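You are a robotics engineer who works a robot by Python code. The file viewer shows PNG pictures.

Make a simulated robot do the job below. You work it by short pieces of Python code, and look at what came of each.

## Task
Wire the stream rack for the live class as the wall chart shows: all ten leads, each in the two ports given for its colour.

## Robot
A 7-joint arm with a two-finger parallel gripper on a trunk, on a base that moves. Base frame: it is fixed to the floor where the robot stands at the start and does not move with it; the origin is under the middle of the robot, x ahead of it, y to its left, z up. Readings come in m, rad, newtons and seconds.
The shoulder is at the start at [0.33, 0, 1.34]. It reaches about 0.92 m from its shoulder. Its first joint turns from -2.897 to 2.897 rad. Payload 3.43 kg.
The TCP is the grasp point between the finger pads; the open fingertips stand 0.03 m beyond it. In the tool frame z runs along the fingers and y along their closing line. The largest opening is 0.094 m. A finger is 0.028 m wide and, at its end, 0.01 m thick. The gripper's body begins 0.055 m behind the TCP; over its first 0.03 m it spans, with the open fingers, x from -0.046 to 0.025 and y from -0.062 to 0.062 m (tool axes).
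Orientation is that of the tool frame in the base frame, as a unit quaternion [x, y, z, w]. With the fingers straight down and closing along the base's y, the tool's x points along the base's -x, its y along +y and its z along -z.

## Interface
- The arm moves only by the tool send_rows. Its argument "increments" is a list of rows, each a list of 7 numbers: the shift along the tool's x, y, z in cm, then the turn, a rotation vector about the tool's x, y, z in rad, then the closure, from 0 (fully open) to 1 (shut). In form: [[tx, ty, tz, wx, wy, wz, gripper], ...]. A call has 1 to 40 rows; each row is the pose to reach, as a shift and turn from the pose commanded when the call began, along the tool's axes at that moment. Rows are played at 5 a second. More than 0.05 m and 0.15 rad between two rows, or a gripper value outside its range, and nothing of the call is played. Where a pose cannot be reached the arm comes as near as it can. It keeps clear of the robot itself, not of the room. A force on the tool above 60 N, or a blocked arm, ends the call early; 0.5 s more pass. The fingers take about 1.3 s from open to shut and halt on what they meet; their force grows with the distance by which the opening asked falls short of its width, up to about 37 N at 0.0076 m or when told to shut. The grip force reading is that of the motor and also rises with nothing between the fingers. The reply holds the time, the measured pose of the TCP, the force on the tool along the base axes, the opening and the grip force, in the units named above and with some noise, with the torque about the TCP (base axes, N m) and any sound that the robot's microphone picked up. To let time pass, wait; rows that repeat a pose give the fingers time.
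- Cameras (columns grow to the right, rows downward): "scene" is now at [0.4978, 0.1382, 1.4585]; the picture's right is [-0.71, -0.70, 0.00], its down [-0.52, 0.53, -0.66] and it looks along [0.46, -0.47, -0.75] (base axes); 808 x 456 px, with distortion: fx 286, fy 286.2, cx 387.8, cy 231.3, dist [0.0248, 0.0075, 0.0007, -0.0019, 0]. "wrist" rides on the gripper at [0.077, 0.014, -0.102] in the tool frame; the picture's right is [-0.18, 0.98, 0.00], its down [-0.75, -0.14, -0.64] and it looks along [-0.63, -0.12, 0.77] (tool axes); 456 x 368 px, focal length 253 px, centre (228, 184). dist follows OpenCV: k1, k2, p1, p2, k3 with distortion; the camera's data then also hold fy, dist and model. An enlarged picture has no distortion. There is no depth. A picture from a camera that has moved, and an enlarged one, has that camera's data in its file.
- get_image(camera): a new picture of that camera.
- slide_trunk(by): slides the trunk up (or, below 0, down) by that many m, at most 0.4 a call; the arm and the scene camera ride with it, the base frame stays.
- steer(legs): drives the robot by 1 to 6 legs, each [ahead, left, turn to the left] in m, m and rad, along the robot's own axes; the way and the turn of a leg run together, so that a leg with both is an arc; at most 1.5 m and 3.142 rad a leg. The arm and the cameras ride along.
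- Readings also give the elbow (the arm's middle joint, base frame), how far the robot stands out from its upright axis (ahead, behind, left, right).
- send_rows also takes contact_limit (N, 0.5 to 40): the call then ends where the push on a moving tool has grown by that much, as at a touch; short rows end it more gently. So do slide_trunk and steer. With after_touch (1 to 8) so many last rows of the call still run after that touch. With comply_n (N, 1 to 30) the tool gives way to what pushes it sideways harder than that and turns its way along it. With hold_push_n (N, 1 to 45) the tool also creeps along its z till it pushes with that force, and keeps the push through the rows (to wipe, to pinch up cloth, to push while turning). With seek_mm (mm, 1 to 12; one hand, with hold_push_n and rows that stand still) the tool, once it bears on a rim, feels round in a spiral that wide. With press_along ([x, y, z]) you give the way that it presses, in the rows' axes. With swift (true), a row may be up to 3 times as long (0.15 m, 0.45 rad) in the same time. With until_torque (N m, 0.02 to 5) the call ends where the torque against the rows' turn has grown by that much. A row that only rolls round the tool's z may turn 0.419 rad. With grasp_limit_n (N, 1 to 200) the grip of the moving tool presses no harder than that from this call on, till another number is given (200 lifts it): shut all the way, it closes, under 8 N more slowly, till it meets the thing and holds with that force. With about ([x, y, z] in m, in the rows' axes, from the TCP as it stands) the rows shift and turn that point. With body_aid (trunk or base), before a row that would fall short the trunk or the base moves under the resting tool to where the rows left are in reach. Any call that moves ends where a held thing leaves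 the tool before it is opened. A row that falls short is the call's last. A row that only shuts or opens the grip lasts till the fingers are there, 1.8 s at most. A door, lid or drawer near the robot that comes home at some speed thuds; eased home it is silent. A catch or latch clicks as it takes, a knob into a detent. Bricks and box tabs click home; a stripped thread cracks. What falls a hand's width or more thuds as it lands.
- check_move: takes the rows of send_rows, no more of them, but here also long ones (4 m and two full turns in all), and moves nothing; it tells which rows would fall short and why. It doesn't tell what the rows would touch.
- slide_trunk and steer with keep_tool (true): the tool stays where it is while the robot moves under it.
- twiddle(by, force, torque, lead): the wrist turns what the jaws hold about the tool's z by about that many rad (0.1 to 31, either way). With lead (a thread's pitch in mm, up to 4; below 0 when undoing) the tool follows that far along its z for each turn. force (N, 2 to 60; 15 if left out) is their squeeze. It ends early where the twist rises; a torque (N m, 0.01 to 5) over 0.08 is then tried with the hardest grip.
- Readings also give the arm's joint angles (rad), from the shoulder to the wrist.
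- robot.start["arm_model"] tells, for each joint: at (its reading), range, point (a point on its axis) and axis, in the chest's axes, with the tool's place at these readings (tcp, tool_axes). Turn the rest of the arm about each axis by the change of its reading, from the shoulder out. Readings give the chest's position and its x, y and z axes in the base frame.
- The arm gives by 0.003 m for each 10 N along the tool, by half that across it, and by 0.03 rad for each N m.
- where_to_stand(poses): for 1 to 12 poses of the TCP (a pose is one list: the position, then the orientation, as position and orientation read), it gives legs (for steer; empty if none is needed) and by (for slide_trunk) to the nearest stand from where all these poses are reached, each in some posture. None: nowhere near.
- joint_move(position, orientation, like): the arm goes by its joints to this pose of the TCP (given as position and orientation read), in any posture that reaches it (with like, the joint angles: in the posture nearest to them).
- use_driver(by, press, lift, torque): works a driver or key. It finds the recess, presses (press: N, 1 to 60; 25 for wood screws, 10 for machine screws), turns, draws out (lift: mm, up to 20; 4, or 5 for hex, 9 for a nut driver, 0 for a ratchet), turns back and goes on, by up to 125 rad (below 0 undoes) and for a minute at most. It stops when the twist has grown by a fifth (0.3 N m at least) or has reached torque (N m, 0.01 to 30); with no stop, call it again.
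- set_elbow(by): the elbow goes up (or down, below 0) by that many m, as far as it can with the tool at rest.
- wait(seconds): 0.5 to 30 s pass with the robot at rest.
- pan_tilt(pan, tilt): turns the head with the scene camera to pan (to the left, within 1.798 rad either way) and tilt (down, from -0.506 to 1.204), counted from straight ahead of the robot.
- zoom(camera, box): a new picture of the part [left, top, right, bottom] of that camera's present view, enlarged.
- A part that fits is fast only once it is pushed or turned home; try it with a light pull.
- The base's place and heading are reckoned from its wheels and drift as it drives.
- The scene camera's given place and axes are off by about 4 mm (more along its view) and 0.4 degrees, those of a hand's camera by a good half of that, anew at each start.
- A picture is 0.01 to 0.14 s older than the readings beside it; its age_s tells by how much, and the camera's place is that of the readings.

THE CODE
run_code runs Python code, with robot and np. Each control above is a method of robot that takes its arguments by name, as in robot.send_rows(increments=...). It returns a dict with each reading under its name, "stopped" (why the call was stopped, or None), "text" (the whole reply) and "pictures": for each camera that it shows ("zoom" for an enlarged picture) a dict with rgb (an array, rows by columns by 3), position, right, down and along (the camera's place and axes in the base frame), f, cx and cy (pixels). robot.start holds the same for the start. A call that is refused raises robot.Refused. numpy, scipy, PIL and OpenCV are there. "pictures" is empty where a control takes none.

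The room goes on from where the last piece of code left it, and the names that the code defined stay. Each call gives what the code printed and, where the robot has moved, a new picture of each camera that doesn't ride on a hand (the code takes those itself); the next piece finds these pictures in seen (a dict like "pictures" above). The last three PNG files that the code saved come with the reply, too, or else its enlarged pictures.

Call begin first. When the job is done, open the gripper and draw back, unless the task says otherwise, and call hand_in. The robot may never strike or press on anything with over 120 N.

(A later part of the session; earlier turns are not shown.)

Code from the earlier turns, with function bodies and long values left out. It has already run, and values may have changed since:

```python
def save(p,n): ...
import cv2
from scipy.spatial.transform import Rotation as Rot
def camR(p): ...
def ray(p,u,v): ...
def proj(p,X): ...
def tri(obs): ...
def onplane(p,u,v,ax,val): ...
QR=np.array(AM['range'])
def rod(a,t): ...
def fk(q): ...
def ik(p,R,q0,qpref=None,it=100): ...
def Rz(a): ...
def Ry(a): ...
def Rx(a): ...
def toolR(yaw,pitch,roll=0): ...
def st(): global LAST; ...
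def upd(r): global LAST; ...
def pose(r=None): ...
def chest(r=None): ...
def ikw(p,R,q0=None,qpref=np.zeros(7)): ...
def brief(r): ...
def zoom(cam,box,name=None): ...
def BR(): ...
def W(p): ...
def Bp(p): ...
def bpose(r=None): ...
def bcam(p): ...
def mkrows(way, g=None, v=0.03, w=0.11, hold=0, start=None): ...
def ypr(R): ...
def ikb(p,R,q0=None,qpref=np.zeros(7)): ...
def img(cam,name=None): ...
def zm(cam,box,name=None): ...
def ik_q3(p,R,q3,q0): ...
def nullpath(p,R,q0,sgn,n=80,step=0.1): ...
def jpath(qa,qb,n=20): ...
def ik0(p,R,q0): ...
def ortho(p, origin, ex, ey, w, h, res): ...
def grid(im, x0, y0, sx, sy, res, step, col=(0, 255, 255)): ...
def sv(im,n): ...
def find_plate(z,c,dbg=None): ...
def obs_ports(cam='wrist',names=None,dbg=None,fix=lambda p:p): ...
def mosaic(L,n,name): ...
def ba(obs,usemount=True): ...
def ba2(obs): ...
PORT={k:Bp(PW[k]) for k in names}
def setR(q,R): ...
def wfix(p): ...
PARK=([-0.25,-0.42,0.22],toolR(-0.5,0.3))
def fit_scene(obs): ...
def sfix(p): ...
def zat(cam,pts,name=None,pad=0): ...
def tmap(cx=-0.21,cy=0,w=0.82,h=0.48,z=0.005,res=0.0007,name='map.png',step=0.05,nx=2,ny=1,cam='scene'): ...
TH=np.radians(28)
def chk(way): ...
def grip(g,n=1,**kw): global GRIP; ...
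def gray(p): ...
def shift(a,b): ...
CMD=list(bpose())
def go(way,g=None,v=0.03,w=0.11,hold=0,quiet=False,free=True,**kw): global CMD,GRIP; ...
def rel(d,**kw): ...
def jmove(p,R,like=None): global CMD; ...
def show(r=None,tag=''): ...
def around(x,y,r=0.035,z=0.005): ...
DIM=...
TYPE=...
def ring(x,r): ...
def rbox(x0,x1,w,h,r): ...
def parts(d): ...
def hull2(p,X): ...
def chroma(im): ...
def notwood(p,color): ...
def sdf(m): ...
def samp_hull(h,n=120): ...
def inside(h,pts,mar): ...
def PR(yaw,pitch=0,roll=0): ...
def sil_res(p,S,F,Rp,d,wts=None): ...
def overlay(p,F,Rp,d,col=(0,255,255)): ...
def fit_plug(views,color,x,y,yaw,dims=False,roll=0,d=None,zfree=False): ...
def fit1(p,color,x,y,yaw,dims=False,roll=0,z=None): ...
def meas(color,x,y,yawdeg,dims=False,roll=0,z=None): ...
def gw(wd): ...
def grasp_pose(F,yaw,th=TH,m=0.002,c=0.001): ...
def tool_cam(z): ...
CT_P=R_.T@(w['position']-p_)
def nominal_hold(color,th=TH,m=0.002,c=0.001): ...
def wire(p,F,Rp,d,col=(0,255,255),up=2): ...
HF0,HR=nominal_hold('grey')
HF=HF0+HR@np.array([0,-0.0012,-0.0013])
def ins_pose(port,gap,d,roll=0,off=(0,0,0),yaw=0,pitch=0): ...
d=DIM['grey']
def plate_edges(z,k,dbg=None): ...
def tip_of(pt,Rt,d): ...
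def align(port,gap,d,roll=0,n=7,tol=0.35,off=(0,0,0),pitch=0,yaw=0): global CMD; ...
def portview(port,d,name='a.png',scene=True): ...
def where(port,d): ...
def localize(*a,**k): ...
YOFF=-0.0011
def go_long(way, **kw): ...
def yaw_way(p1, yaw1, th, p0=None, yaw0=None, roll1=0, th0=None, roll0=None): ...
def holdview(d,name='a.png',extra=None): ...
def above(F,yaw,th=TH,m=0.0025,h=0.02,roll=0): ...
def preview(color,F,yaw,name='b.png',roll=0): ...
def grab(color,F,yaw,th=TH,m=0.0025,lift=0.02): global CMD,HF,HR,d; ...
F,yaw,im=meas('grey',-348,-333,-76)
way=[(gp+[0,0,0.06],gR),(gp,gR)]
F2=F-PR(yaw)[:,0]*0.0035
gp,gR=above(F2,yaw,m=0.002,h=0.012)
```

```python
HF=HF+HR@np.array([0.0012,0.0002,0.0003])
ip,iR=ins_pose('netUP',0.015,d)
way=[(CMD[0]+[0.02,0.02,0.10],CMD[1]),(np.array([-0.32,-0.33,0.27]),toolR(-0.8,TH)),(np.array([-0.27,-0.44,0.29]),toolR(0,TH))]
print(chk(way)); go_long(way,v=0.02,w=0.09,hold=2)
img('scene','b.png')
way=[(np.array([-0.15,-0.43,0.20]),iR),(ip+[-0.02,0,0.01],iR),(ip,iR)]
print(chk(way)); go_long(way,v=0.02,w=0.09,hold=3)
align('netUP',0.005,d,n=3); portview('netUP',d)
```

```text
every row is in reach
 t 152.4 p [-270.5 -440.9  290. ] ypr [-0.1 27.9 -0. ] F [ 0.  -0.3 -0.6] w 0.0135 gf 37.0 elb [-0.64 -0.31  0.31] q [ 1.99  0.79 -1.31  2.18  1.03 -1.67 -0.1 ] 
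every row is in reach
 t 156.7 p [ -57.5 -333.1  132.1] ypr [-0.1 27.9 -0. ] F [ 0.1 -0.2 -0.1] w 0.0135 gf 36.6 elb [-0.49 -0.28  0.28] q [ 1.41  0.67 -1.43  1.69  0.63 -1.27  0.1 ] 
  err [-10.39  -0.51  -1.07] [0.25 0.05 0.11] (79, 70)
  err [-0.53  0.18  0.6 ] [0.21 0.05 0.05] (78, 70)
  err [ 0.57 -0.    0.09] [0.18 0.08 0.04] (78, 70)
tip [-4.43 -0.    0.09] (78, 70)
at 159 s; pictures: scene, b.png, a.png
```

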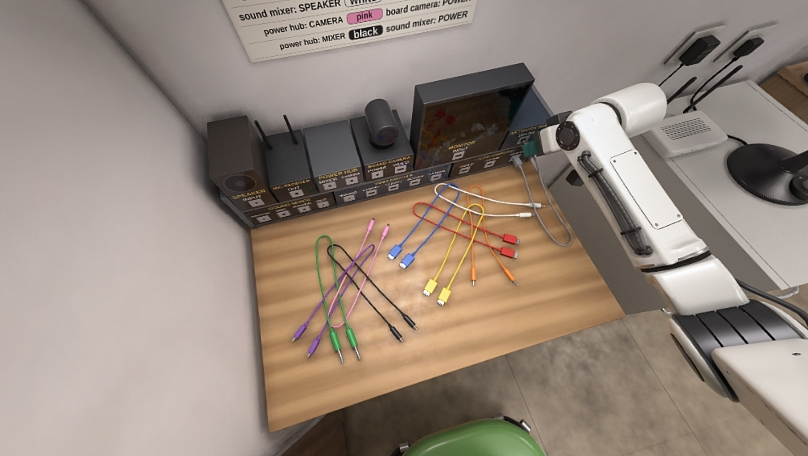

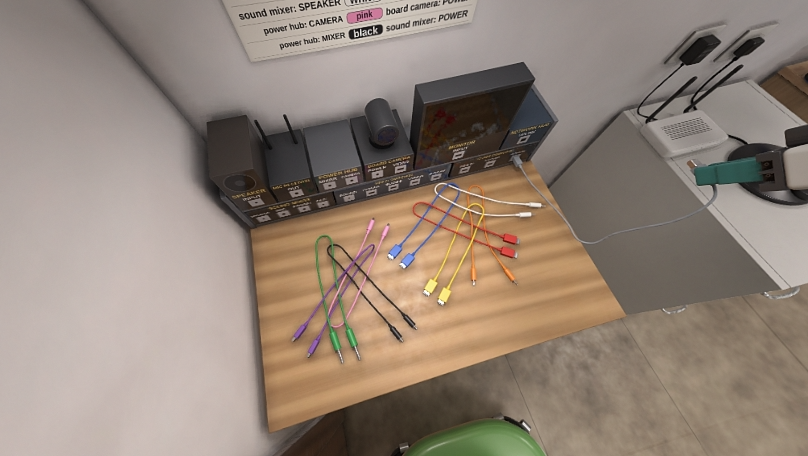

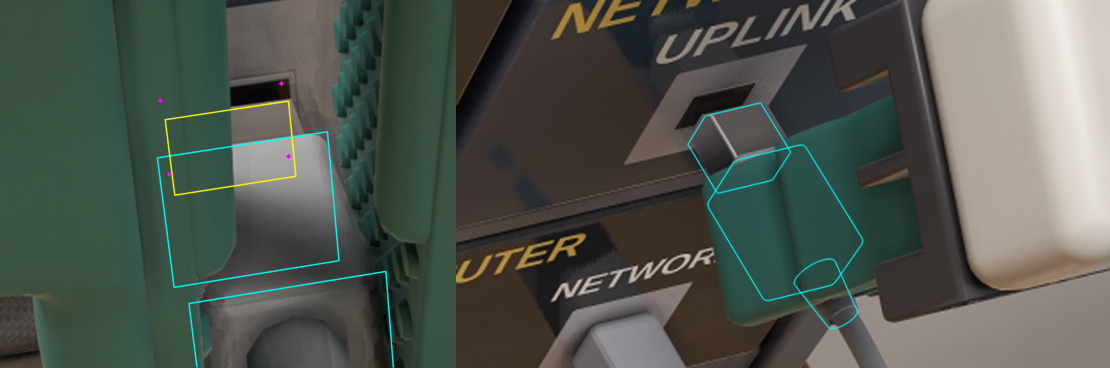

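```python
def fx(): 
    r=upd(robot.wait(seconds=0.5)); return BR().T@np.array(r['mean force'])
def push(port,d,f1=5,f2=16,e0=None):
    e=where(port,d) if e0 is None else e0
    r=rel([(min(d['Lt']*1000*0.5,6)-e[0])/1000,0,0],v=0.0006,contact_limit=f1,free=False); snap='snap' in r['text']
    e=where(port,d)
    if r['stopped'] and e[0]<2.5: print('BLOCKED at the rim'); return False
    for k in range(2):
        dist=(d['Lt']*1000-e[0])/1000+0.0065
        r=rel([dist,0,0],v=max(0.0006,dist/36),contact_limit=f2,free=False); snap|='snap' in r['text']; e=where(port,d)
        if snap: break
    print('snap',snap,'depth',round(e[0],1),'of',d['Lt']*1000)
    return snap
def pulltest(port,d):
    f=fx(); e0=where(port,d)
    rel([(f[0]-3.0)/2300,0,0],v=0.0008,hold=1,free=False,quiet=True); f=fx(); e=where(port,d)
    if f[0]<1.5 and e[0]>e0[0]-1: rel([(f[0]-3.0)/2300,0,0],v=0.0008,hold=1,free=False,quiet=True); f=fx(); e=where(port,d)
    print('pull',np.round(f,1),'moved',round(e[0]-e0[0],2))
    rel([f[0]/2300,0,0],v=0.001,free=False,quiet=True)
    return e[0]>e0[0]-1.2
def release(d,up=(-0.02,0,0.04)):
    grip(gw(d['W']+0.008))
    go((CMD[0]+CMD[1]@[0,0,-0.045],CMD[1]),v=0.01,quiet=True)
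def seatview(port,name='a.png'):
    z=zat('scene',[PORT[port]+[a,b,c] for a in(-0.05,0) for b in(-0.02,0.02) for c in(-0.015,0.015)]); im=cv2.resize(z['rgb'],None,fx=0.5,fy=0.5,interpolation=cv2.INTER_AREA)
    if name: sv(im,name)
    return im
if push('netUP',d) and pulltest('netUP',d):
    release(d); go([(CMD[0]+[-0.05,0,0.04],CMD[1]),PARK]); seatview('netUP'); M=tmap(res=0.0009)
```

```text
tip [-4.43 -0.    0.09] [-0.  28.1 -0.2] (78, 70)
 t 162.4 p [ -36.3 -333.3  133.1] ypr [ 0.  27.7 -0. ] F [0.8 0.3 0.1] w 0.0135 gf 37.1 elb [-0.47 -0.28  0.28] q [ 1.33  0.71 -1.4   1.63  0.65 -1.25  0.12] STOP
   >> stopped in row 17: the force on the tool changed by as much as was asked; the commanded pose now lies on the row's line, as far along as the tool got
  tip [ 3.75 -0.25 -0.36] [ 0.1 27.7 -0.1] (78, 69)
 t 168.3 p [ -30.2 -334.2  133.6] ypr [ 0.4 27.5 -0. ] F [-1.4  0.4  0.6] w 0.0134 gf 36.7 elb [-0.46 -0.28  0.29] q [ 1.3   0.72 -1.38  1.6   0.66 -1.24  0.12] STOP
   >> heard: snap | stopped in row 26: the force on the tool changed by as much as was asked; the commanded pose now lies on the row's line, as far along as the tool got
  tip [11.7  -0.21 -0.32] [ 0.4 27.6 -0.1] (78, 70)
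snap True depth 11.7 of 12.5
  tip [11.32 -0.12 -0.02] [-0.1 27.8 -0.2] (78, 70)
  tip [11.7  -0.29 -0.28] [-0.1 28.1 -0.2] (78, 70)
pull [ 2.7  0.2 -2. ] moved 0.38
 t 171.6 p [ -29.2 -332.8  134.1] ypr [-0.2 28.1 -0.2] F [-0.2  0.  -1. ] w 0.0223 gf 0.0 elb [-0.46 -0.28  0.29] q [ 1.3   0.71 -1.38  1.61  0.64 -1.24  0.12] 
 t 175.3 p [-249.  -416.6  217.9] ypr [-29.   17.6   0.3] F [ 0.2 -0.2  0.6] w 0.0223 gf 0.0 elb [-0.59 -0.27  0.26] q [ 1.85  0.61 -1.39  2.11  0.6  -1.82  0.35]
at 175 s; pictures: scene, a.png, map.png
```

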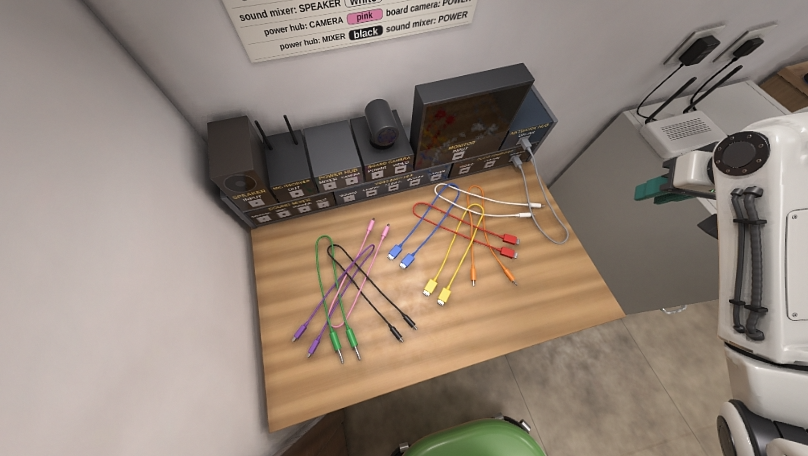

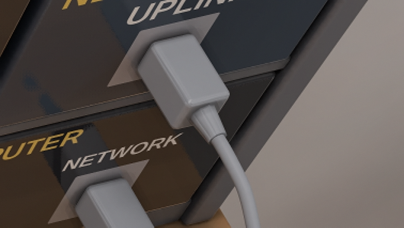

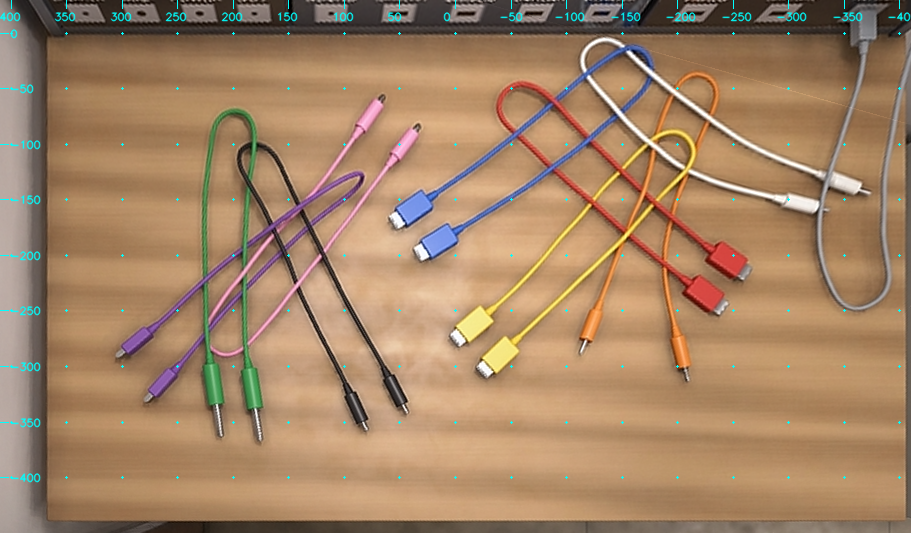

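```python
BODY=[((0.085,0.013,-0.11),0.026),((0,0.045,-0.07),0.028),((0,-0.045,-0.07),0.028),((-0.025,0,-0.1),0.025),((0,0,-0.15),0.045),((0,0,-0.21),0.055)]
def clear(way,verbose=True):
    rows=[];pa,Ra=CMD
    worst=dict(table=1,wall=1,rack=1)
    for pb,Rb in way:
        rv=Rot.from_matrix(Ra.T@Rb).as_rotvec()
        for s_ in np.linspace(0,1,8):
            p=pa+(np.array(pb)-pa)*s_;R=Ra@Rot.from_rotvec(rv*s_).as_matrix()
            for c,r_ in BODY:
                X=p+R@np.array(c); worst['table']=min(worst['table'],X[2]-r_); worst['wall']=min(worst['wall'],0.385-X[1]-r_)
                if X[2]-r_<0.30 and X[1]+r_>-0.41: worst['rack']=min(worst['rack'],-X[0]-r_)
        pa,Ra=np.array(pb),Rb
    return {k:round(v*1000) for k,v in worst.items()}
def chk2(way):
    rows=mkrows(way,v=0.05,w=0.15,start=CMD)
    if len(rows)>40: rows=rows[1::2] if len(rows)%2==0 else rows[::2]
    t=robot.check_move(increments=rows)['text']; c=clear(way); print('chk:',t,c); return t.startswith('every row') and min(c.values())>0
YAWC=None
def approach(color,F,yaw,open_w=None,zs=0.13,th=TH,m=0.0025,yaw0=None):
    d=DIM[TYPE[color]]; gp,gR=above(F,yaw,th,m)
    top=np.r_[gp[:2],zs]
    way=yaw_way(top,yaw,th,yaw0=yaw0)+[(gp,gR)]
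    if not chk2(way): return False
    r=go_long(way,g=gw(open_w or d['W']+0.011),hold=2,v=0.025)
    return not r['stopped']
F,yaw,im=meas('yellow',-300,-29,133); sv(im,'b.png')
if approach('yellow',F,yaw): preview('yellow',F,yaw,'a.png')
```

```text
yellow [-300.6  -28.4    5.5] 133.2 err 0.1 
chk: every row is in reach {'table': 84, 'wall': 400, 'rack': 159}
 t 182.5 p [-279.4  -48.7   50.3] ypr [132.9  27.8  -0.1] F [ 0.3  0.1 -0.2] w 0.0307 gf 0.1 elb [-0.5  -0.3   0.29] q [ 1.46  0.79 -2.1   2.05  1.14 -1.56 -1.53]
at 183 s; pictures: scene, b.png, a.png
```

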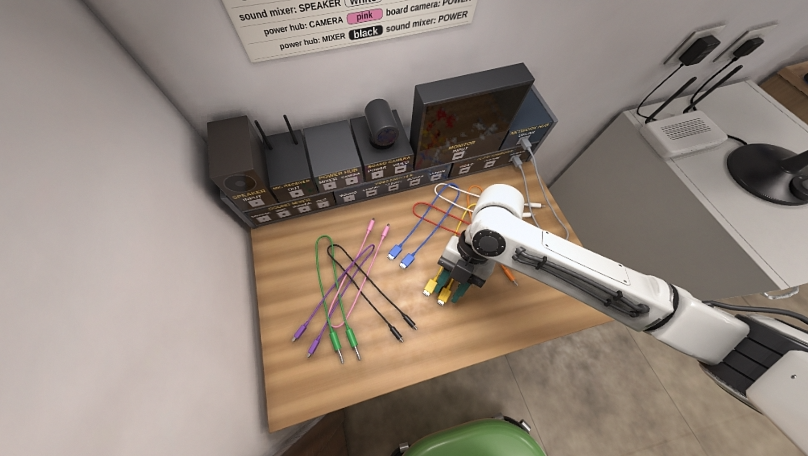

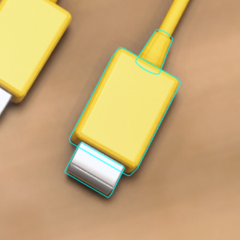

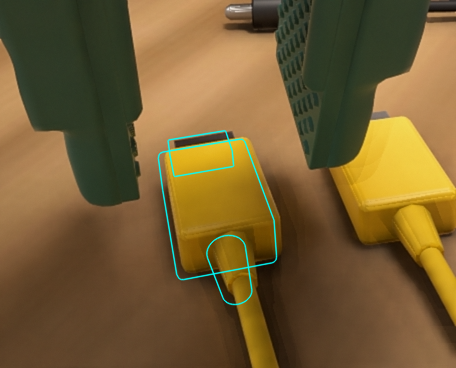

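```python
def nudge(F,yaw,dx=0,dy=0): return F+PR(yaw)@[dx/1000,dy/1000,0]
F=nudge(F,yaw,0,-0.9)
go(above(F,yaw),g=gw(0.027),hold=4)
grab('yellow',F,yaw)
```

```text
t 183.6 p [-279.1  -48.6   50.8] ypr [132.9  27.8  -0.1] F [-0.2 -0.1  0.1] w 0.0264 gf 0.0 elb [-0.5  -0.3   0.29] q [ 1.46  0.79 -2.1   2.05  1.14 -1.56 -1.53] 
 t 186.6 p [-278.4  -48.3   32.3] ypr [132.8  27.8  -0.2] F [-0.4  0.8  1.9] w 0.0265 gf 0.4 elb [-0.5  -0.29  0.28] q [ 1.45  0.78 -2.12  2.    1.13 -1.52 -1.56] STOP
   >> stopped in row 7: the force on the tool changed by as much as was asked; the commanded pose now lies on the row's line, as far along as the tool got
touch at -0.8 mm
 t 187.6 p [-278.3  -48.5   32.3] ypr [132.9  27.8  -0.1] F [-0.8 -0.2  1.4] w 0.0186 gf 36.9 elb [-0.5  -0.29  0.28] q [ 1.45  0.78 -2.12  2.    1.13 -1.52 -1.56] 
 t 188.6 p [-278.3  -48.8   53. ] ypr [132.9  27.8  -0.1] F [ 0.6 -0.5  0.9] w 0.0186 gf 37.2 elb [-0.5  -0.3   0.29] q [ 1.45  0.8  -2.1   2.06  1.15 -1.56 -1.53] 
px/mm 10.7
at 189 s; pictures: scene, a.png
```

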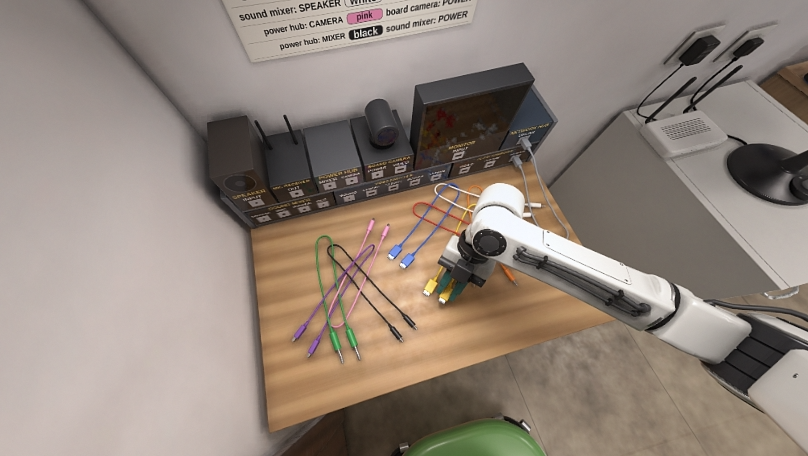

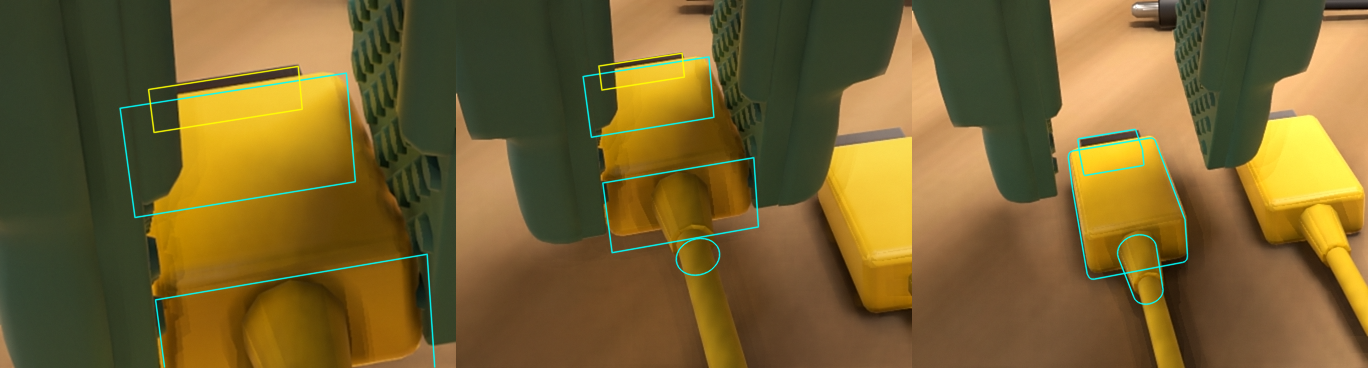

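```python
DIM['hdmi'].update(L=.029,H=.0105)
def adj(dx=0,dy=0,dz=0):
    global HF
    HF=HF+HR@np.array([dx,dy,dz])/1000
adj(1.3,0,0.3)
def carry(port,via=(),zs=0.12,roll=0,yaw0=None,lift=True):
    ip,iR=ins_pose(port,0.012,d,roll)
    y0,t0,r0=ypr(CMD[1]); y0=y0 if yaw0 is None else yaw0
    p0=np.r_[CMD[0][:2],max(zs,CMD[0][2])] if lift else CMD[0]
    way=[(p0,CMD[1])]; y1,t1,r1=ypr(iR)
    pts=[(np.array(v[:3],float),np.radians(v[3])) for v in via]+[(ip+[-0.05,0,0.035],0)]
    for i,(p1,ya) in enumerate(pts):
        last=i==len(pts)-1
        way+=yaw_way(p1,ya,t1,p0=p0,yaw0=y0,th0=t0,roll0=r0,roll1=r1 if last else r0); p0,y0,t0=p1,ya,t1
    way+=[(ip+[-0.012,0,0.003],iR),(ip,iR)]
    if not chk2(way): return False
    r=go_long(way,v=0.02,w=0.1,hold=3)
    return not r['stopped']
if carry('swSCR',via=[(-0.22,-0.04,0.13,60)]):
    align('swSCR',0.004,d,n=5); portview('swSCR',d)
```

```text
chk: every row is in reach {'table': 84, 'wall': 373, 'rack': 51}
 t 196.2 p [-51.4 -58.   63.6] ypr [ 0.1 27.8 -0.2] F [ 0.3 -0.  -0.3] w 0.0186 gf 36.9 elb [-0.47  0.03  0.21] q [ 2.1  -0.26 -2.07  1.68 -0.18 -1.31 -0.1 ] 
  err [-8.39  1.25  1.95] [ 0.12 -0.2  -0.31] (68, 84)
  err [-0.06 -1.17 -0.39] [0.2  0.35 0.2 ] (72, 82)
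  err [ 0.39 -0.    0.12] [ 0.07 -0.19  0.19] (67, 82)
tip [-3.61 -0.    0.13] (68, 82)
at 198 s; pictures: scene, a.png
```

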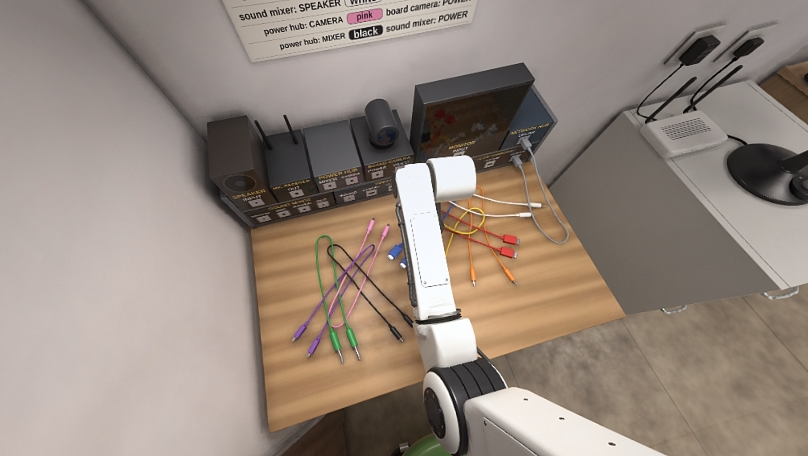

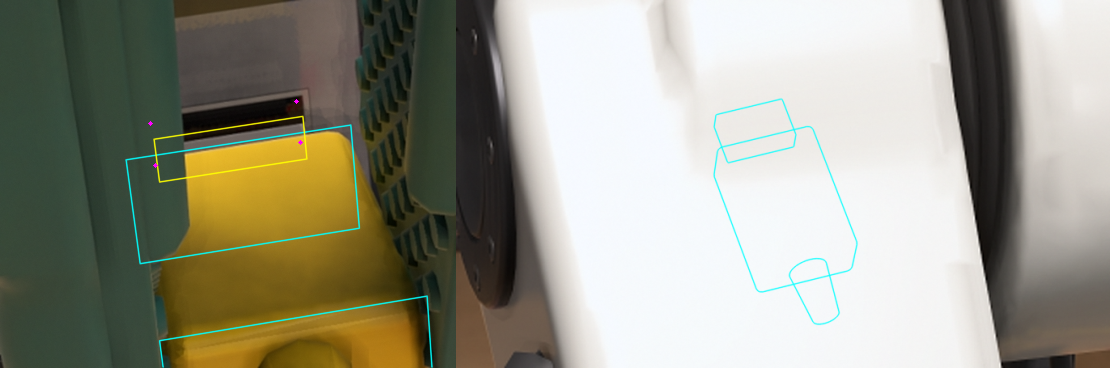

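```python
ok=push('swSCR',d) and pulltest('swSCR',d)
if ok: release(d); go((CMD[0]+[-0.06,0,0.04],CMD[1]))
w=img('wrist'); sv(w['rgb'][::-1,::-1],'a.png')
```

```text
tip [-3.61 -0.    0.12] [-0.2 27.8 -0.1] (68, 83)
 t 201.4 p [-35.9 -61.   61.9] ypr [-0.3 27.8  0. ] F [-1.7 -0.4  0.7] w 0.0186 gf 36.5 elb [-0.45  0.04  0.22] q [ 2.17 -0.32 -2.09  1.61 -0.22 -1.28 -0.14] STOP
   >> stopped in row 14: the force on the tool changed by as much as was asked; the commanded pose now lies on the row's line, as far along as the tool got
  tip [ 2.63 -0.7  -0.57] [-0.2 27.9 -0.1] (70, 83)
 t 206.3 p [-29.  -59.9  61.1] ypr [-0.2 27.6  0.4] F [-2.1 -0.3  0.2] w 0.0186 gf 37.4 elb [-0.44  0.05  0.22] q [ 2.2  -0.36 -2.09  1.58 -0.23 -1.28 -0.17] STOP
   >> heard: snap | stopped in row 22: the force on the tool changed by as much as was asked; the commanded pose now lies on the row's line, as far along as the tool got
  tip [ 9.46 -0.47 -0.59] [-0.1 27.6  0.3] (74, 78)
snap True depth 9.5 of 9.0
  tip [ 9.43 -0.46 -0.54] [-0.2 27.9  0.1] (74, 79)
  tip [ 9.42 -0.46 -0.49] [-0.3 28.3  0. ] (73, 81)
pull [ 6.  -2.1 -2.8] moved -0.01
 t 210.0 p [-28.2 -60.4  62.1] ypr [ 0.2 27.8  0.2] F [-0.4 -0.2 -1. ] w 0.0277 gf 0.0 elb [-0.44  0.05  0.22] q [ 2.2  -0.36 -2.09  1.58 -0.23 -1.28 -0.18] 
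 t 212.5 p [-110.1  -58.9  143.9] ypr [ 0.2 27.9  0. ] F [ 0.1 -0.1  0.3] w 0.0277 gf 0.1 elb [-0.52 -0.03  0.19] q [ 1.78 -0.05 -1.93  2.06 -0.09 -1.59  0.08]
at 212 s; pictures: scene, a.png
```

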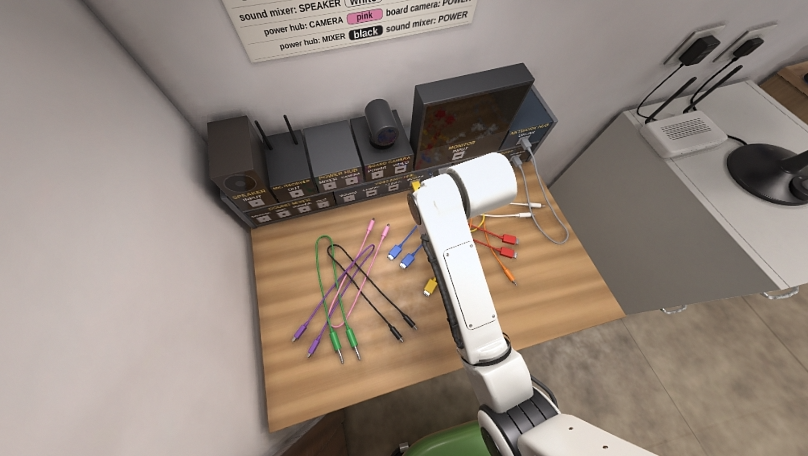

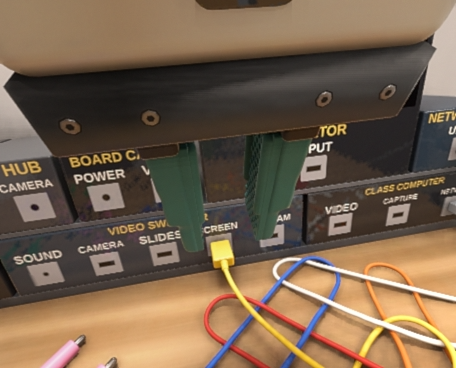

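```python
def repose(zt=0.36):
    p,R=CMD; q0=np.array(LAST['joint angles']); best=None
    for sg in (1,-1):
        path=nullpath(p,R,q0,sg,n=45)
        for i,(q,P) in enumerate(path):
            if not np.all((q>QR[:,0]+0.05)&(q<QR[:,1]-0.05)): break
            if P[3][1]<-0.15 and q[1]>0.2 and P[3][1]<P[5][1]:
                c=abs(P[3][2]-zt)+0.001*i
                if best is None or c<best[0]: best=(c,path[:i+1])
    if best is None: print('no posture'); return
    path=best[1]; n=len(path)
    if n<3: return
    k=int(np.ceil(n/9))
    for j in range(1,k+1):
        q=path[min(n-1,int(round(j*(n-1)/k)))][0]
        r=upd(robot.joint_move(position=[float(x) for x in W(p)],orientation=[float(x) for x in Rot.from_matrix(BR()@R).as_quat()],like=[float(x) for x in q]))
    show()
def pulltest(port,d):
    f=fx(); e0=where(port,d)
    for i in range(3):
        rel([np.clip((f[0]-2.5)/3500,-0.003,-0.0004),0,0],v=0.0008,hold=1,free=False,quiet=True); f=fx()
        if f[0]>1.5: break
    e=where(port,d); print('pull',np.round(f,1),'moved',round(e[0]-e0[0],2))
    rel([f[0]/3000,0,0],v=0.001,free=False,quiet=True)
    return e[0]>e0[0]-1.0
repose()
go(PARK); M=tmap(res=0.0009)
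```

```text
no posture
 t 216.1 p [-249.4 -419.8  220.8] ypr [-28.5  17.4   0.2] F [-0.7  1.   0.3] w 0.0277 gf 0.0 elb [-0.57 -0.25  0.25] q [ 1.76  0.52 -1.25  2.09  0.52 -1.88  0.25]
at 216 s; pictures: scene, map.png
```

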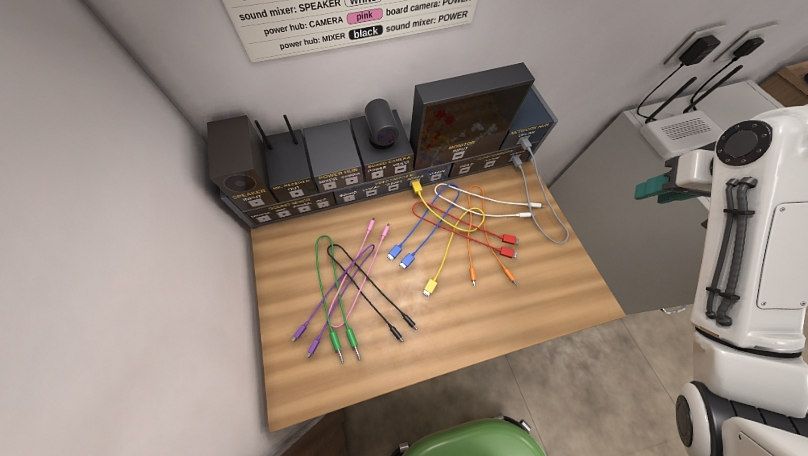

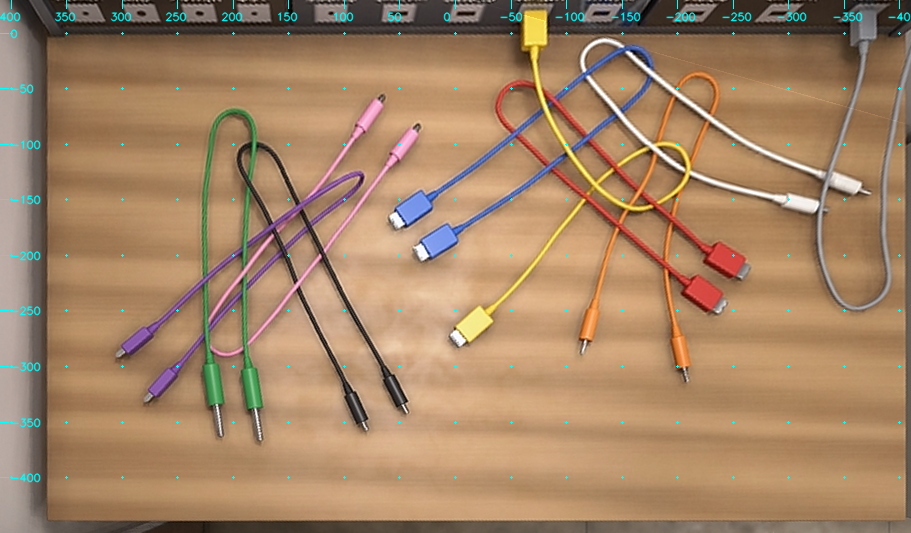

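```python
r=upd(robot.set_elbow(by=0.2)); show()
def cable_pose(x,y,yaw,th=np.radians(10),h=0):
    R=toolR(yaw,th); tipc=np.array([0.008,YOFF,0.03]); low=0.03*np.cos(th)+0.014*np.sin(th)
    p=np.array([x,y,0])-R@tipc; p[2]=low+h; return p,R
yaw=np.radians(-114); th=np.radians(10)
cp,cR=cable_pose(-0.113,-0.289,yaw,th)
way=yaw_way(np.r_[cp[:2],0.12],yaw,th)+[(cp+[0,0,0.02],cR)]
if chk2(way):
    go_long(way,g=gw(0.016),hold=3)
    z=zat('wrist',around(-0.113,-0.289,0.04)); im=z['rgb'].copy(); u,v=proj(z,[-0.113,-0.289,0.002]); cv2.circle(im,(int(u),int(v)),3,(255,0,0),-1); sv(im[::-1,::-1],'a.png')
```

```text
t 218.0 p [-249.7 -419.9  220.9] ypr [-28.7  17.5  -0.1] F [-0.8  0.1  0.4] w 0.0277 gf 0.1 elb [-0.64 -0.4   0.45] q [ 1.89  1.29 -1.9   2.15  0.93 -1.25  0.85] 
chk: every row is in reach {'table': 93, 'wall': 562, 'rack': 33}
 t 222.4 p [-112.6 -292.9   51.1] ypr [-114.1   10.     0.4] F [-0.1 -0.  -0.8] w 0.0159 gf 0.0 elb [-0.44 -0.29  0.3 ] q [ 1.21  0.8  -1.67  1.52  0.68 -1.59  2.36]
at 222 s; pictures: scene, a.png
```

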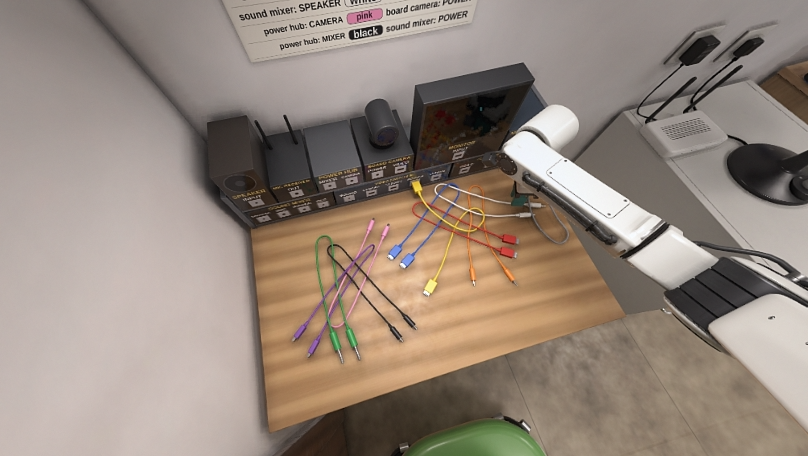

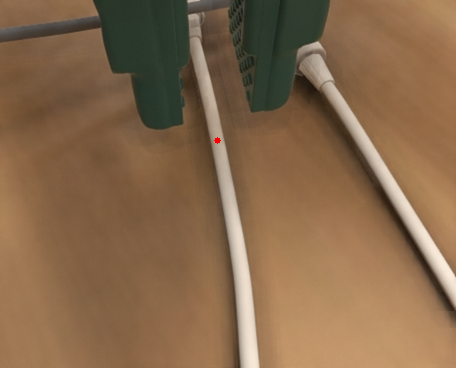

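```python
def arm_spheres(q):
    c,C=chest(); pp,RR,P,Ax=fk(q); ax=Ax[4]*np.sign(Ax[4]@(P[5]-P[4])); Eend=P[4]+ax*((P[5]-P[4])@ax)
    S_=[(P[3],0.08),(Eend,0.05),(P[4]*0.5+Eend*0.5,0.05),(P[5],0.058)]
    return [(Bp(C@x+c),r) for x,r in S_]
def sph_clear(S_,worst):
    for X,r_ in S_:
        if X[0]+r_>-0.44 and X[1]+r_>-0.41: worst['table']=min(worst['table'],X[2]-r_)
        worst['wall']=min(worst['wall'],0.385-X[1]-r_)
        top=0.295 if -0.27-r_<X[1]<-0.05+r_ else 0.24
        if X[1]+r_>-0.41: worst['rack']=min(worst['rack'],np.hypot(max(-X[0],0),max(X[2]-top,0))-r_)
def clear(way):
    pa,Ra=CMD; q=np.array(LAST['joint angles']); c,C=chest()
    worst=dict(table=1,wall=1,rack=1); wa=dict(table=1,wall=1,rack=1)
    for pb,Rb in way:
        rv=Rot.from_matrix(Ra.T@Rb).as_rotvec()
        for s_ in np.linspace(0,1,8)[1:]:
            p=pa+(np.array(pb)-pa)*s_;R=Ra@Rot.from_rotvec(rv*s_).as_matrix()
            sph_clear([(p+R@np.array(c_),r_) for c_,r_ in BODY],worst)
            q=ikb(p,R,q,None)[0]; sph_clear(arm_spheres(q),wa)
        pa,Ra=np.array(pb),Rb
    return {**{k:round(v*1000) for k,v in worst.items()},**{'a'+k:round(v*1000) for k,v in wa.items()}}
def nowclear():
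    wa=dict(table=1,wall=1,rack=1); sph_clear(arm_spheres(np.array(LAST['joint angles'])),wa); return {k:round(v*1000) for k,v in wa.items()}
print(nowclear())
def pinch(cp,cR,g=1.0):
    r=go([(cp+[0,0,0.006],cR)],v=0.005,contact_limit=4,quiet=True)
    if r['stopped']: return False
    r=go([(cp-[0,0,0.004],cR)],v=0.0008,contact_limit=2.2,quiet=True)
    c=bpose()[0][2]-cp[2]; print('touch at',round(c*1000,1),'mm')
    if c>0.002: return False
    grip(g); return True
if pinch(cp,cR):
    go([(cp+[0,0,0.006],cR),(cp+[0.012,0.065,0.008],toolR(np.radians(-100),th))],v=0.005,hold=2,contact_limit=8)
    w=img('wrist'); sv(w['rgb'][::-1,::-1],'a.png'); print(nowclear())
```

```text
{'table': 194, 'wall': 533, 'rack': 41}
 t 225.9 p [-111.8 -293.1   33. ] ypr [-114.     9.9    0.3] F [-1.8  0.5  2.1] w 0.016 gf 0.8 elb [-0.44 -0.28  0.3 ] q [ 1.2   0.78 -1.67  1.46  0.66 -1.54  2.34] STOP
   >> stopped in row 9: the force on the tool changed by as much as was asked; the commanded pose now lies on the row's line, as far along as the tool got
touch at 1.0 mm
 t 226.6 p [-111.7 -292.9   33. ] ypr [-114.     9.9    0.3] F [-1.   0.1  1.3] w 0.0028 gf 36.9 elb [-0.44 -0.28  0.3 ] q [ 1.2   0.78 -1.67  1.46  0.66 -1.54  2.34] 
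 t 230.4 p [-100.7 -225.1   39.6] ypr [-100.    10.3   -0.2] F [-0.  -0.1 -0.4] w 0.0029 gf 37.2 elb [-0.42 -0.27  0.3 ] q [ 1.13  0.78 -1.72  1.56  0.64 -1.57  2.26] 
{'table': 182, 'wall': 469, 'rack': 35}
at 230 s; pictures: scene, a.png
```

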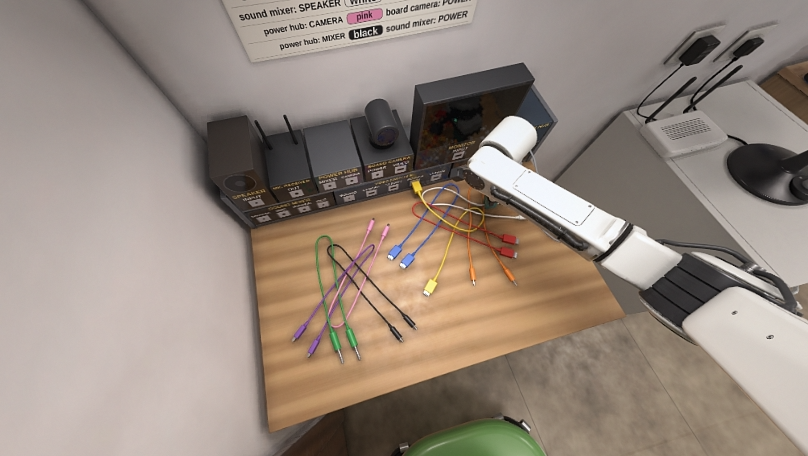

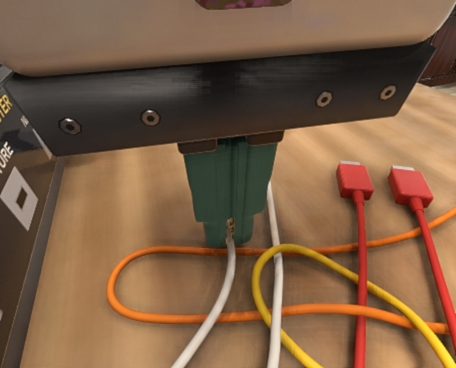

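```python
def T(x,y,z,ya,pi,ro=0): return (np.array([x,y,z],float),toolR(*np.radians([ya,pi,ro])))
def sview(name='b.png',box=[230,120,640,400]):
    return sfix(zm('scene',box,name))
way=[T(-0.11,-0.21,0.12,-80,20),T(-0.13,-0.19,0.22,-30,40),T(-0.14,-0.15,0.31,10,65)]
if chk2(way): go_long(way,v=0.015,w=0.08,hold=2,contact_limit=5)
```

```text
chk: every row is in reach {'table': 92, 'wall': 446, 'rack': 28, 'atable': 192, 'awall': 424, 'arack': 40}
 t 242.9 p [-140.5 -149.2  310.2] ypr [10.1 64.9 -0.1] F [-0.2  0.4  0.2] w 0.0029 gf 36.8 elb [-0.56 -0.41  0.46] q [ 1.63  1.36 -2.31  2.37 -0.39 -0.69  1.53]
at 243 s; pictures: scene
```

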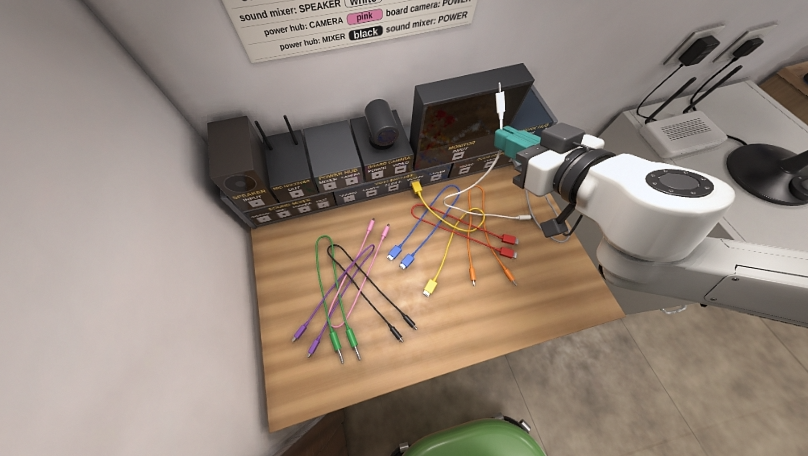

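```python
way=[T(-0.14,0.10,0.29,35,60),T(-0.14,0.18,0.29,40,60)]
if chk2(way): go_long(way,v=0.015,w=0.08,hold=2,contact_limit=4)
z=zat('scene',around(-0.13,-0.18,0.12),'a.png')
```

```text
chk: every row is in reach {'table': 245, 'wall': 181, 'rack': 149, 'atable': 287, 'awall': 261, 'arack': 239}
 t 256.7 p [-140.8  180.5  289.1] ypr [40.1 59.7 -0.1] F [ 0.1 -0.4 -0.5] w 0.0029 gf 36.9 elb [-0.29 -0.27  0.41] q [ 0.76  1.22 -2.19  2.32 -0.16 -1.    1.42]
at 257 s; pictures: scene, a.png
```

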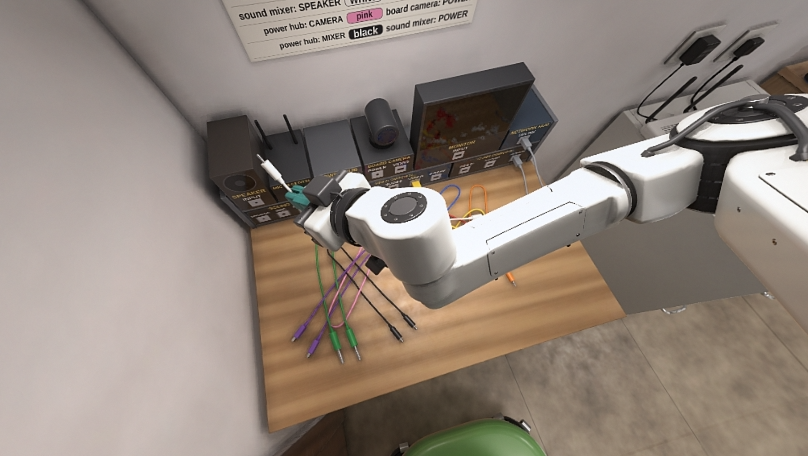

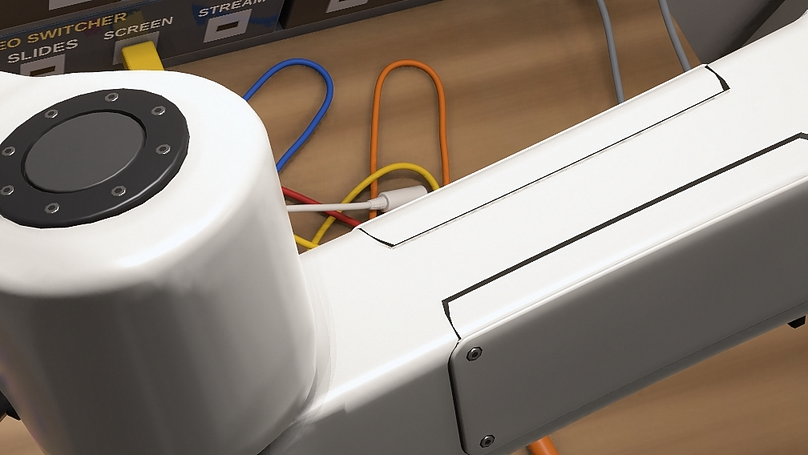

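```python
way=[T(-0.14,0.23,0.30,40,60),T(-0.14,0.17,0.42,40,75),T(-0.14,0.10,0.52,40,85)]
if chk2(way): go_long(way,v=0.015,w=0.08,hold=2,contact_limit=4)
w=img('wrist'); sv(w['rgb'][::-1,::-1],'a.png')
```

```text
chk: every row is in reach {'table': 247, 'wall': 131, 'rack': 152, 'atable': 289, 'awall': 211, 'arack': 209}
 t 270.0 p [-139.1   99.6  518.7] ypr [40.  84.8  0. ] F [ 0.1 -0.4 -0.2] w 0.0032 gf 36.9 elb [-0.36 -0.36  0.52] q [ 1.06  1.5  -1.9   2.57 -0.3  -0.8   1.64]
at 270 s; pictures: scene, a.png
```

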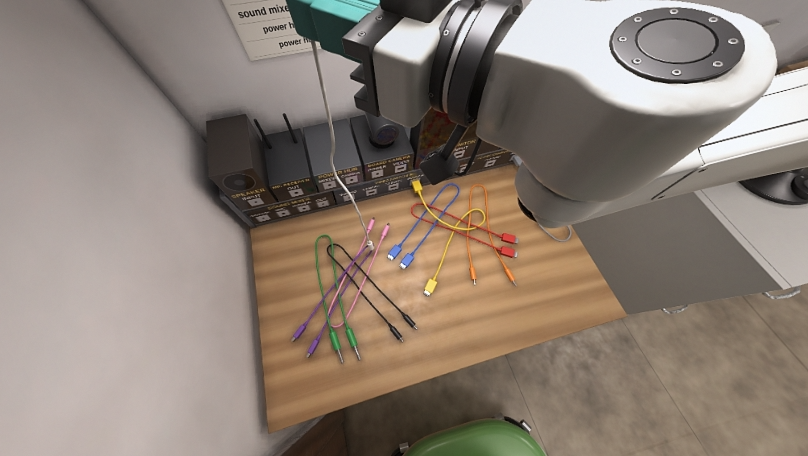

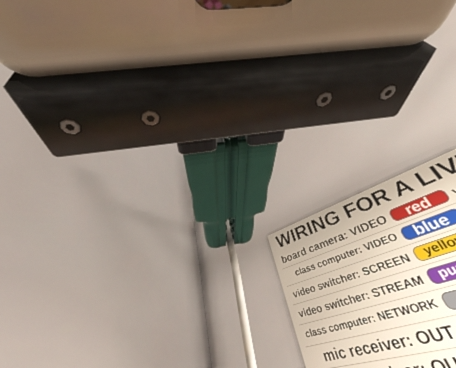

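```python
way=[T(-0.13,0.13,0.555,40,85),T(-0.13,0.27,0.555,45,85)]
if chk2(way): go_long(way,v=0.01,w=0.08,hold=6)
z=zat('scene',around(-0.12,0.27,0.12),'a.png')
```

```text
chk: every row is in reach {'table': 424, 'wall': 104, 'rack': 290, 'atable': 428, 'awall': 201, 'arack': 290}
 t 279.2 p [-129.8  271.8  554.8] ypr [45.  84.7  0.2] F [-0.   0.  -0.4] w 0.0032 gf 36.9 elb [-0.22 -0.21  0.57] q [ 0.5   1.61 -1.76  2.38 -0.1  -1.06  1.71]
at 279 s; pictures: scene, a.png
```

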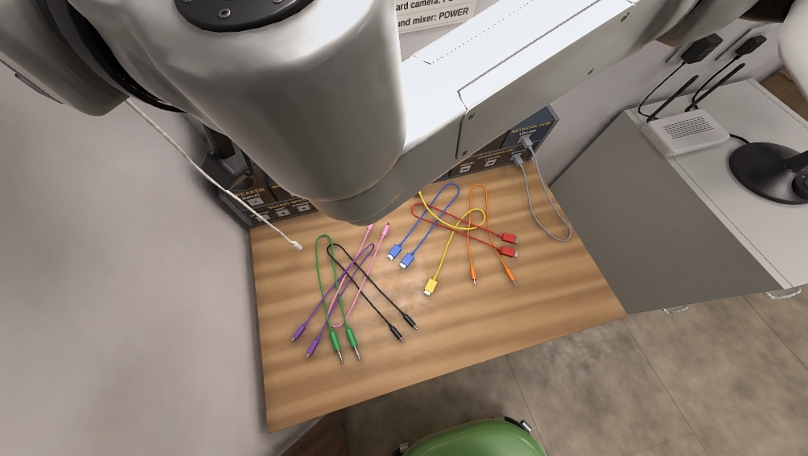

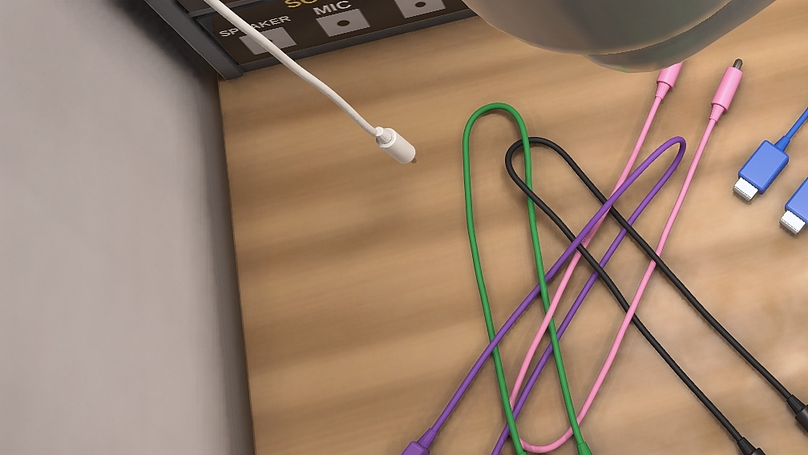

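```python
for zt in (0.02,0.04,0.06): print(zt,onplane(z,414,161,2,zt))
way=[T(-0.11,0.285,0.545,45,85),T(-0.115,0.28,0.51,45,85),T(-0.14,0.245,0.46,40,80),T(-0.18,0.19,0.38,30,65)]
if chk2(way): go_long(way,v=0.01,w=0.08,hold=2)
way=[T(-0.23,0.12,0.27,-10,40),T(-0.28,0.06,0.19,-55,22),T(-0.33,0.0,0.11,-100,12),T(-0.37,-0.05,0.045,-110,10)]
if chk2(way): go_long(way,v=0.012,w=0.08,hold=2)
w=img('wrist'); sv(w['rgb'][::-1,::-1],'a.png')
```

```text
0.02 [-0.1006  0.2494  0.02  ]
0.04 [-0.1095  0.2454  0.04  ]
0.06 [-0.1184  0.2413  0.06  ]
chk: every row is in reach {'table': 323, 'wall': 89, 'rack': 244, 'atable': 356, 'awall': 186, 'arack': 221}
 t 287.6 p [-180.4  190.4  380.7] ypr [30.  65.2  0.1] F [ 0.1 -0.  -0.2] w 0.0033 gf 36.8 elb [-0.24 -0.22  0.48] q [ 0.55  1.4  -2.14  2.55 -0.15 -1.48  1.71] 
chk: every row is in reach {'table': 86, 'wall': 162, 'rack': 231, 'atable': 171, 'awall': 180, 'arack': 190}
 t 301.6 p [-369.9  -50.5   42.8] ypr [-110.1   10.2    0.1] F [-0.1 -0.2 -0.3] w 0.0033 gf 37.0 elb [-0.61  0.19  0.28] q [ 1.21 -0.8  -0.83  2.12 -0.73 -1.48  1.38]
at 302 s; pictures: scene, a.png
```

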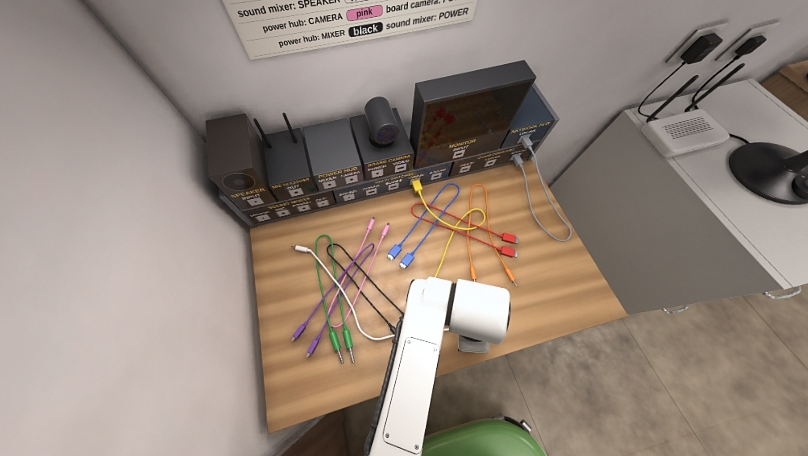

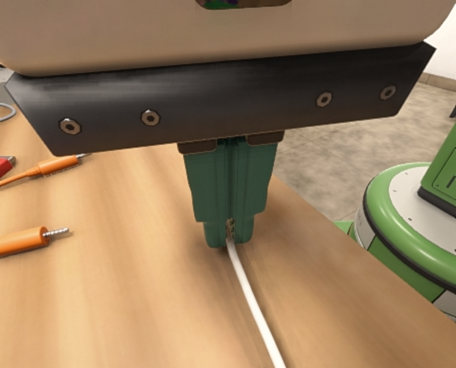

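```python
rel([0,0,-0.008],v=0.004,contact_limit=3); grip(gw(0.018))
go([(CMD[0]+[0.0,0,0.04],CMD[1]),(CMD[0]+[0.06,-0.06,0.07],CMD[1])],v=0.012)
print(nowclear())
p,R=CMD
for sg in (-1,):
  for q,P in nullpath(p,R,LAST['joint angles'],sg,n=64)[::4]: print(np.round(q,2),np.round(P[3],2),bool(np.all((q>QR[:,0])&(q<QR[:,1]))))
```

```text
t 302.4 p [-369.4  -51.    35.2] ypr [-110.1   10.2    0.1] F [-0.  -0.5  0.7] w 0.0029 gf 36.6 elb [-0.61  0.19  0.28] q [ 1.21 -0.79 -0.82  2.1  -0.72 -1.46  1.39] 
 t 303.2 p [-369.3  -50.9   34.9] ypr [-110.1   10.2    0.1] F [ 0.1 -0.1 -0.1] w 0.018 gf 0.1 elb [-0.61  0.19  0.28] q [ 1.21 -0.79 -0.82  2.09 -0.72 -1.46  1.39] 
 t 306.0 p [-310.3 -109.6  106. ] ypr [-110.1   10.2    0.1] F [-0.2 -0.1 -0.5] w 0.018 gf 0.0 elb [-0.54  0.15  0.24] q [ 1.46 -0.58 -1.12  2.16 -0.72 -1.79  1.28] 
{'table': 218, 'wall': 161, 'rack': 208}
[ 1.46 -0.58 -1.12  2.16 -0.71 -1.79  1.27] [-0.54  0.14  0.24] True
[ 1.21 -0.43 -1.03  2.18 -0.58 -1.91  1.46] [-0.57  0.09  0.21] True
[ 0.93 -0.33 -0.87  2.21 -0.46 -1.99  1.61] [-0.59  0.05  0.2 ] True
[ 0.64 -0.28 -0.65  2.22 -0.37 -2.03  1.73] [-0.6   0.01  0.2 ] False
[ 0.34 -0.25 -0.42  2.24 -0.3  -2.06  1.82] [-0.61 -0.01  0.19] False
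[ 0.05 -0.25 -0.17  2.25 -0.23 -2.08  1.91] [-0.61 -0.04  0.19] False
[-0.25 -0.26  0.07  2.27 -0.16 -2.09  2.  ] [-0.61 -0.06  0.19] False
[-0.54 -0.29  0.3   2.29 -0.07 -2.1   2.11] [-0.61 -0.09  0.19] False
[-0.83 -0.36  0.5   2.31  0.04 -2.1   2.25] [-0.61 -0.13  0.2 ] False
[-1.09 -0.47  0.66  2.34  0.18 -2.08  2.43] [-0.61 -0.18  0.22] False
[-1.31 -0.62  0.75  2.37  0.34 -2.01  2.65] [-0.59 -0.24  0.24] False
[-1.5  -0.81  0.79  2.39  0.5  -1.9   2.87] [-0.55 -0.3   0.28] True
[-1.68 -1.01  0.77  2.41  0.62 -1.74  3.09] [-0.51 -0.34  0.34] False
[-1.85 -1.21  0.72  2.43  0.71 -1.55  3.29] [-0.45 -0.37  0.4 ] False
[-2.03 -1.4   0.63  2.43  0.74 -1.33  3.47] [-0.39 -0.37  0.47] False
[-2.22 -1.57  0.51  2.43  0.74 -1.12  3.66] [-0.33 -0.34  0.53] False
at 306 s; pictures: scene
```

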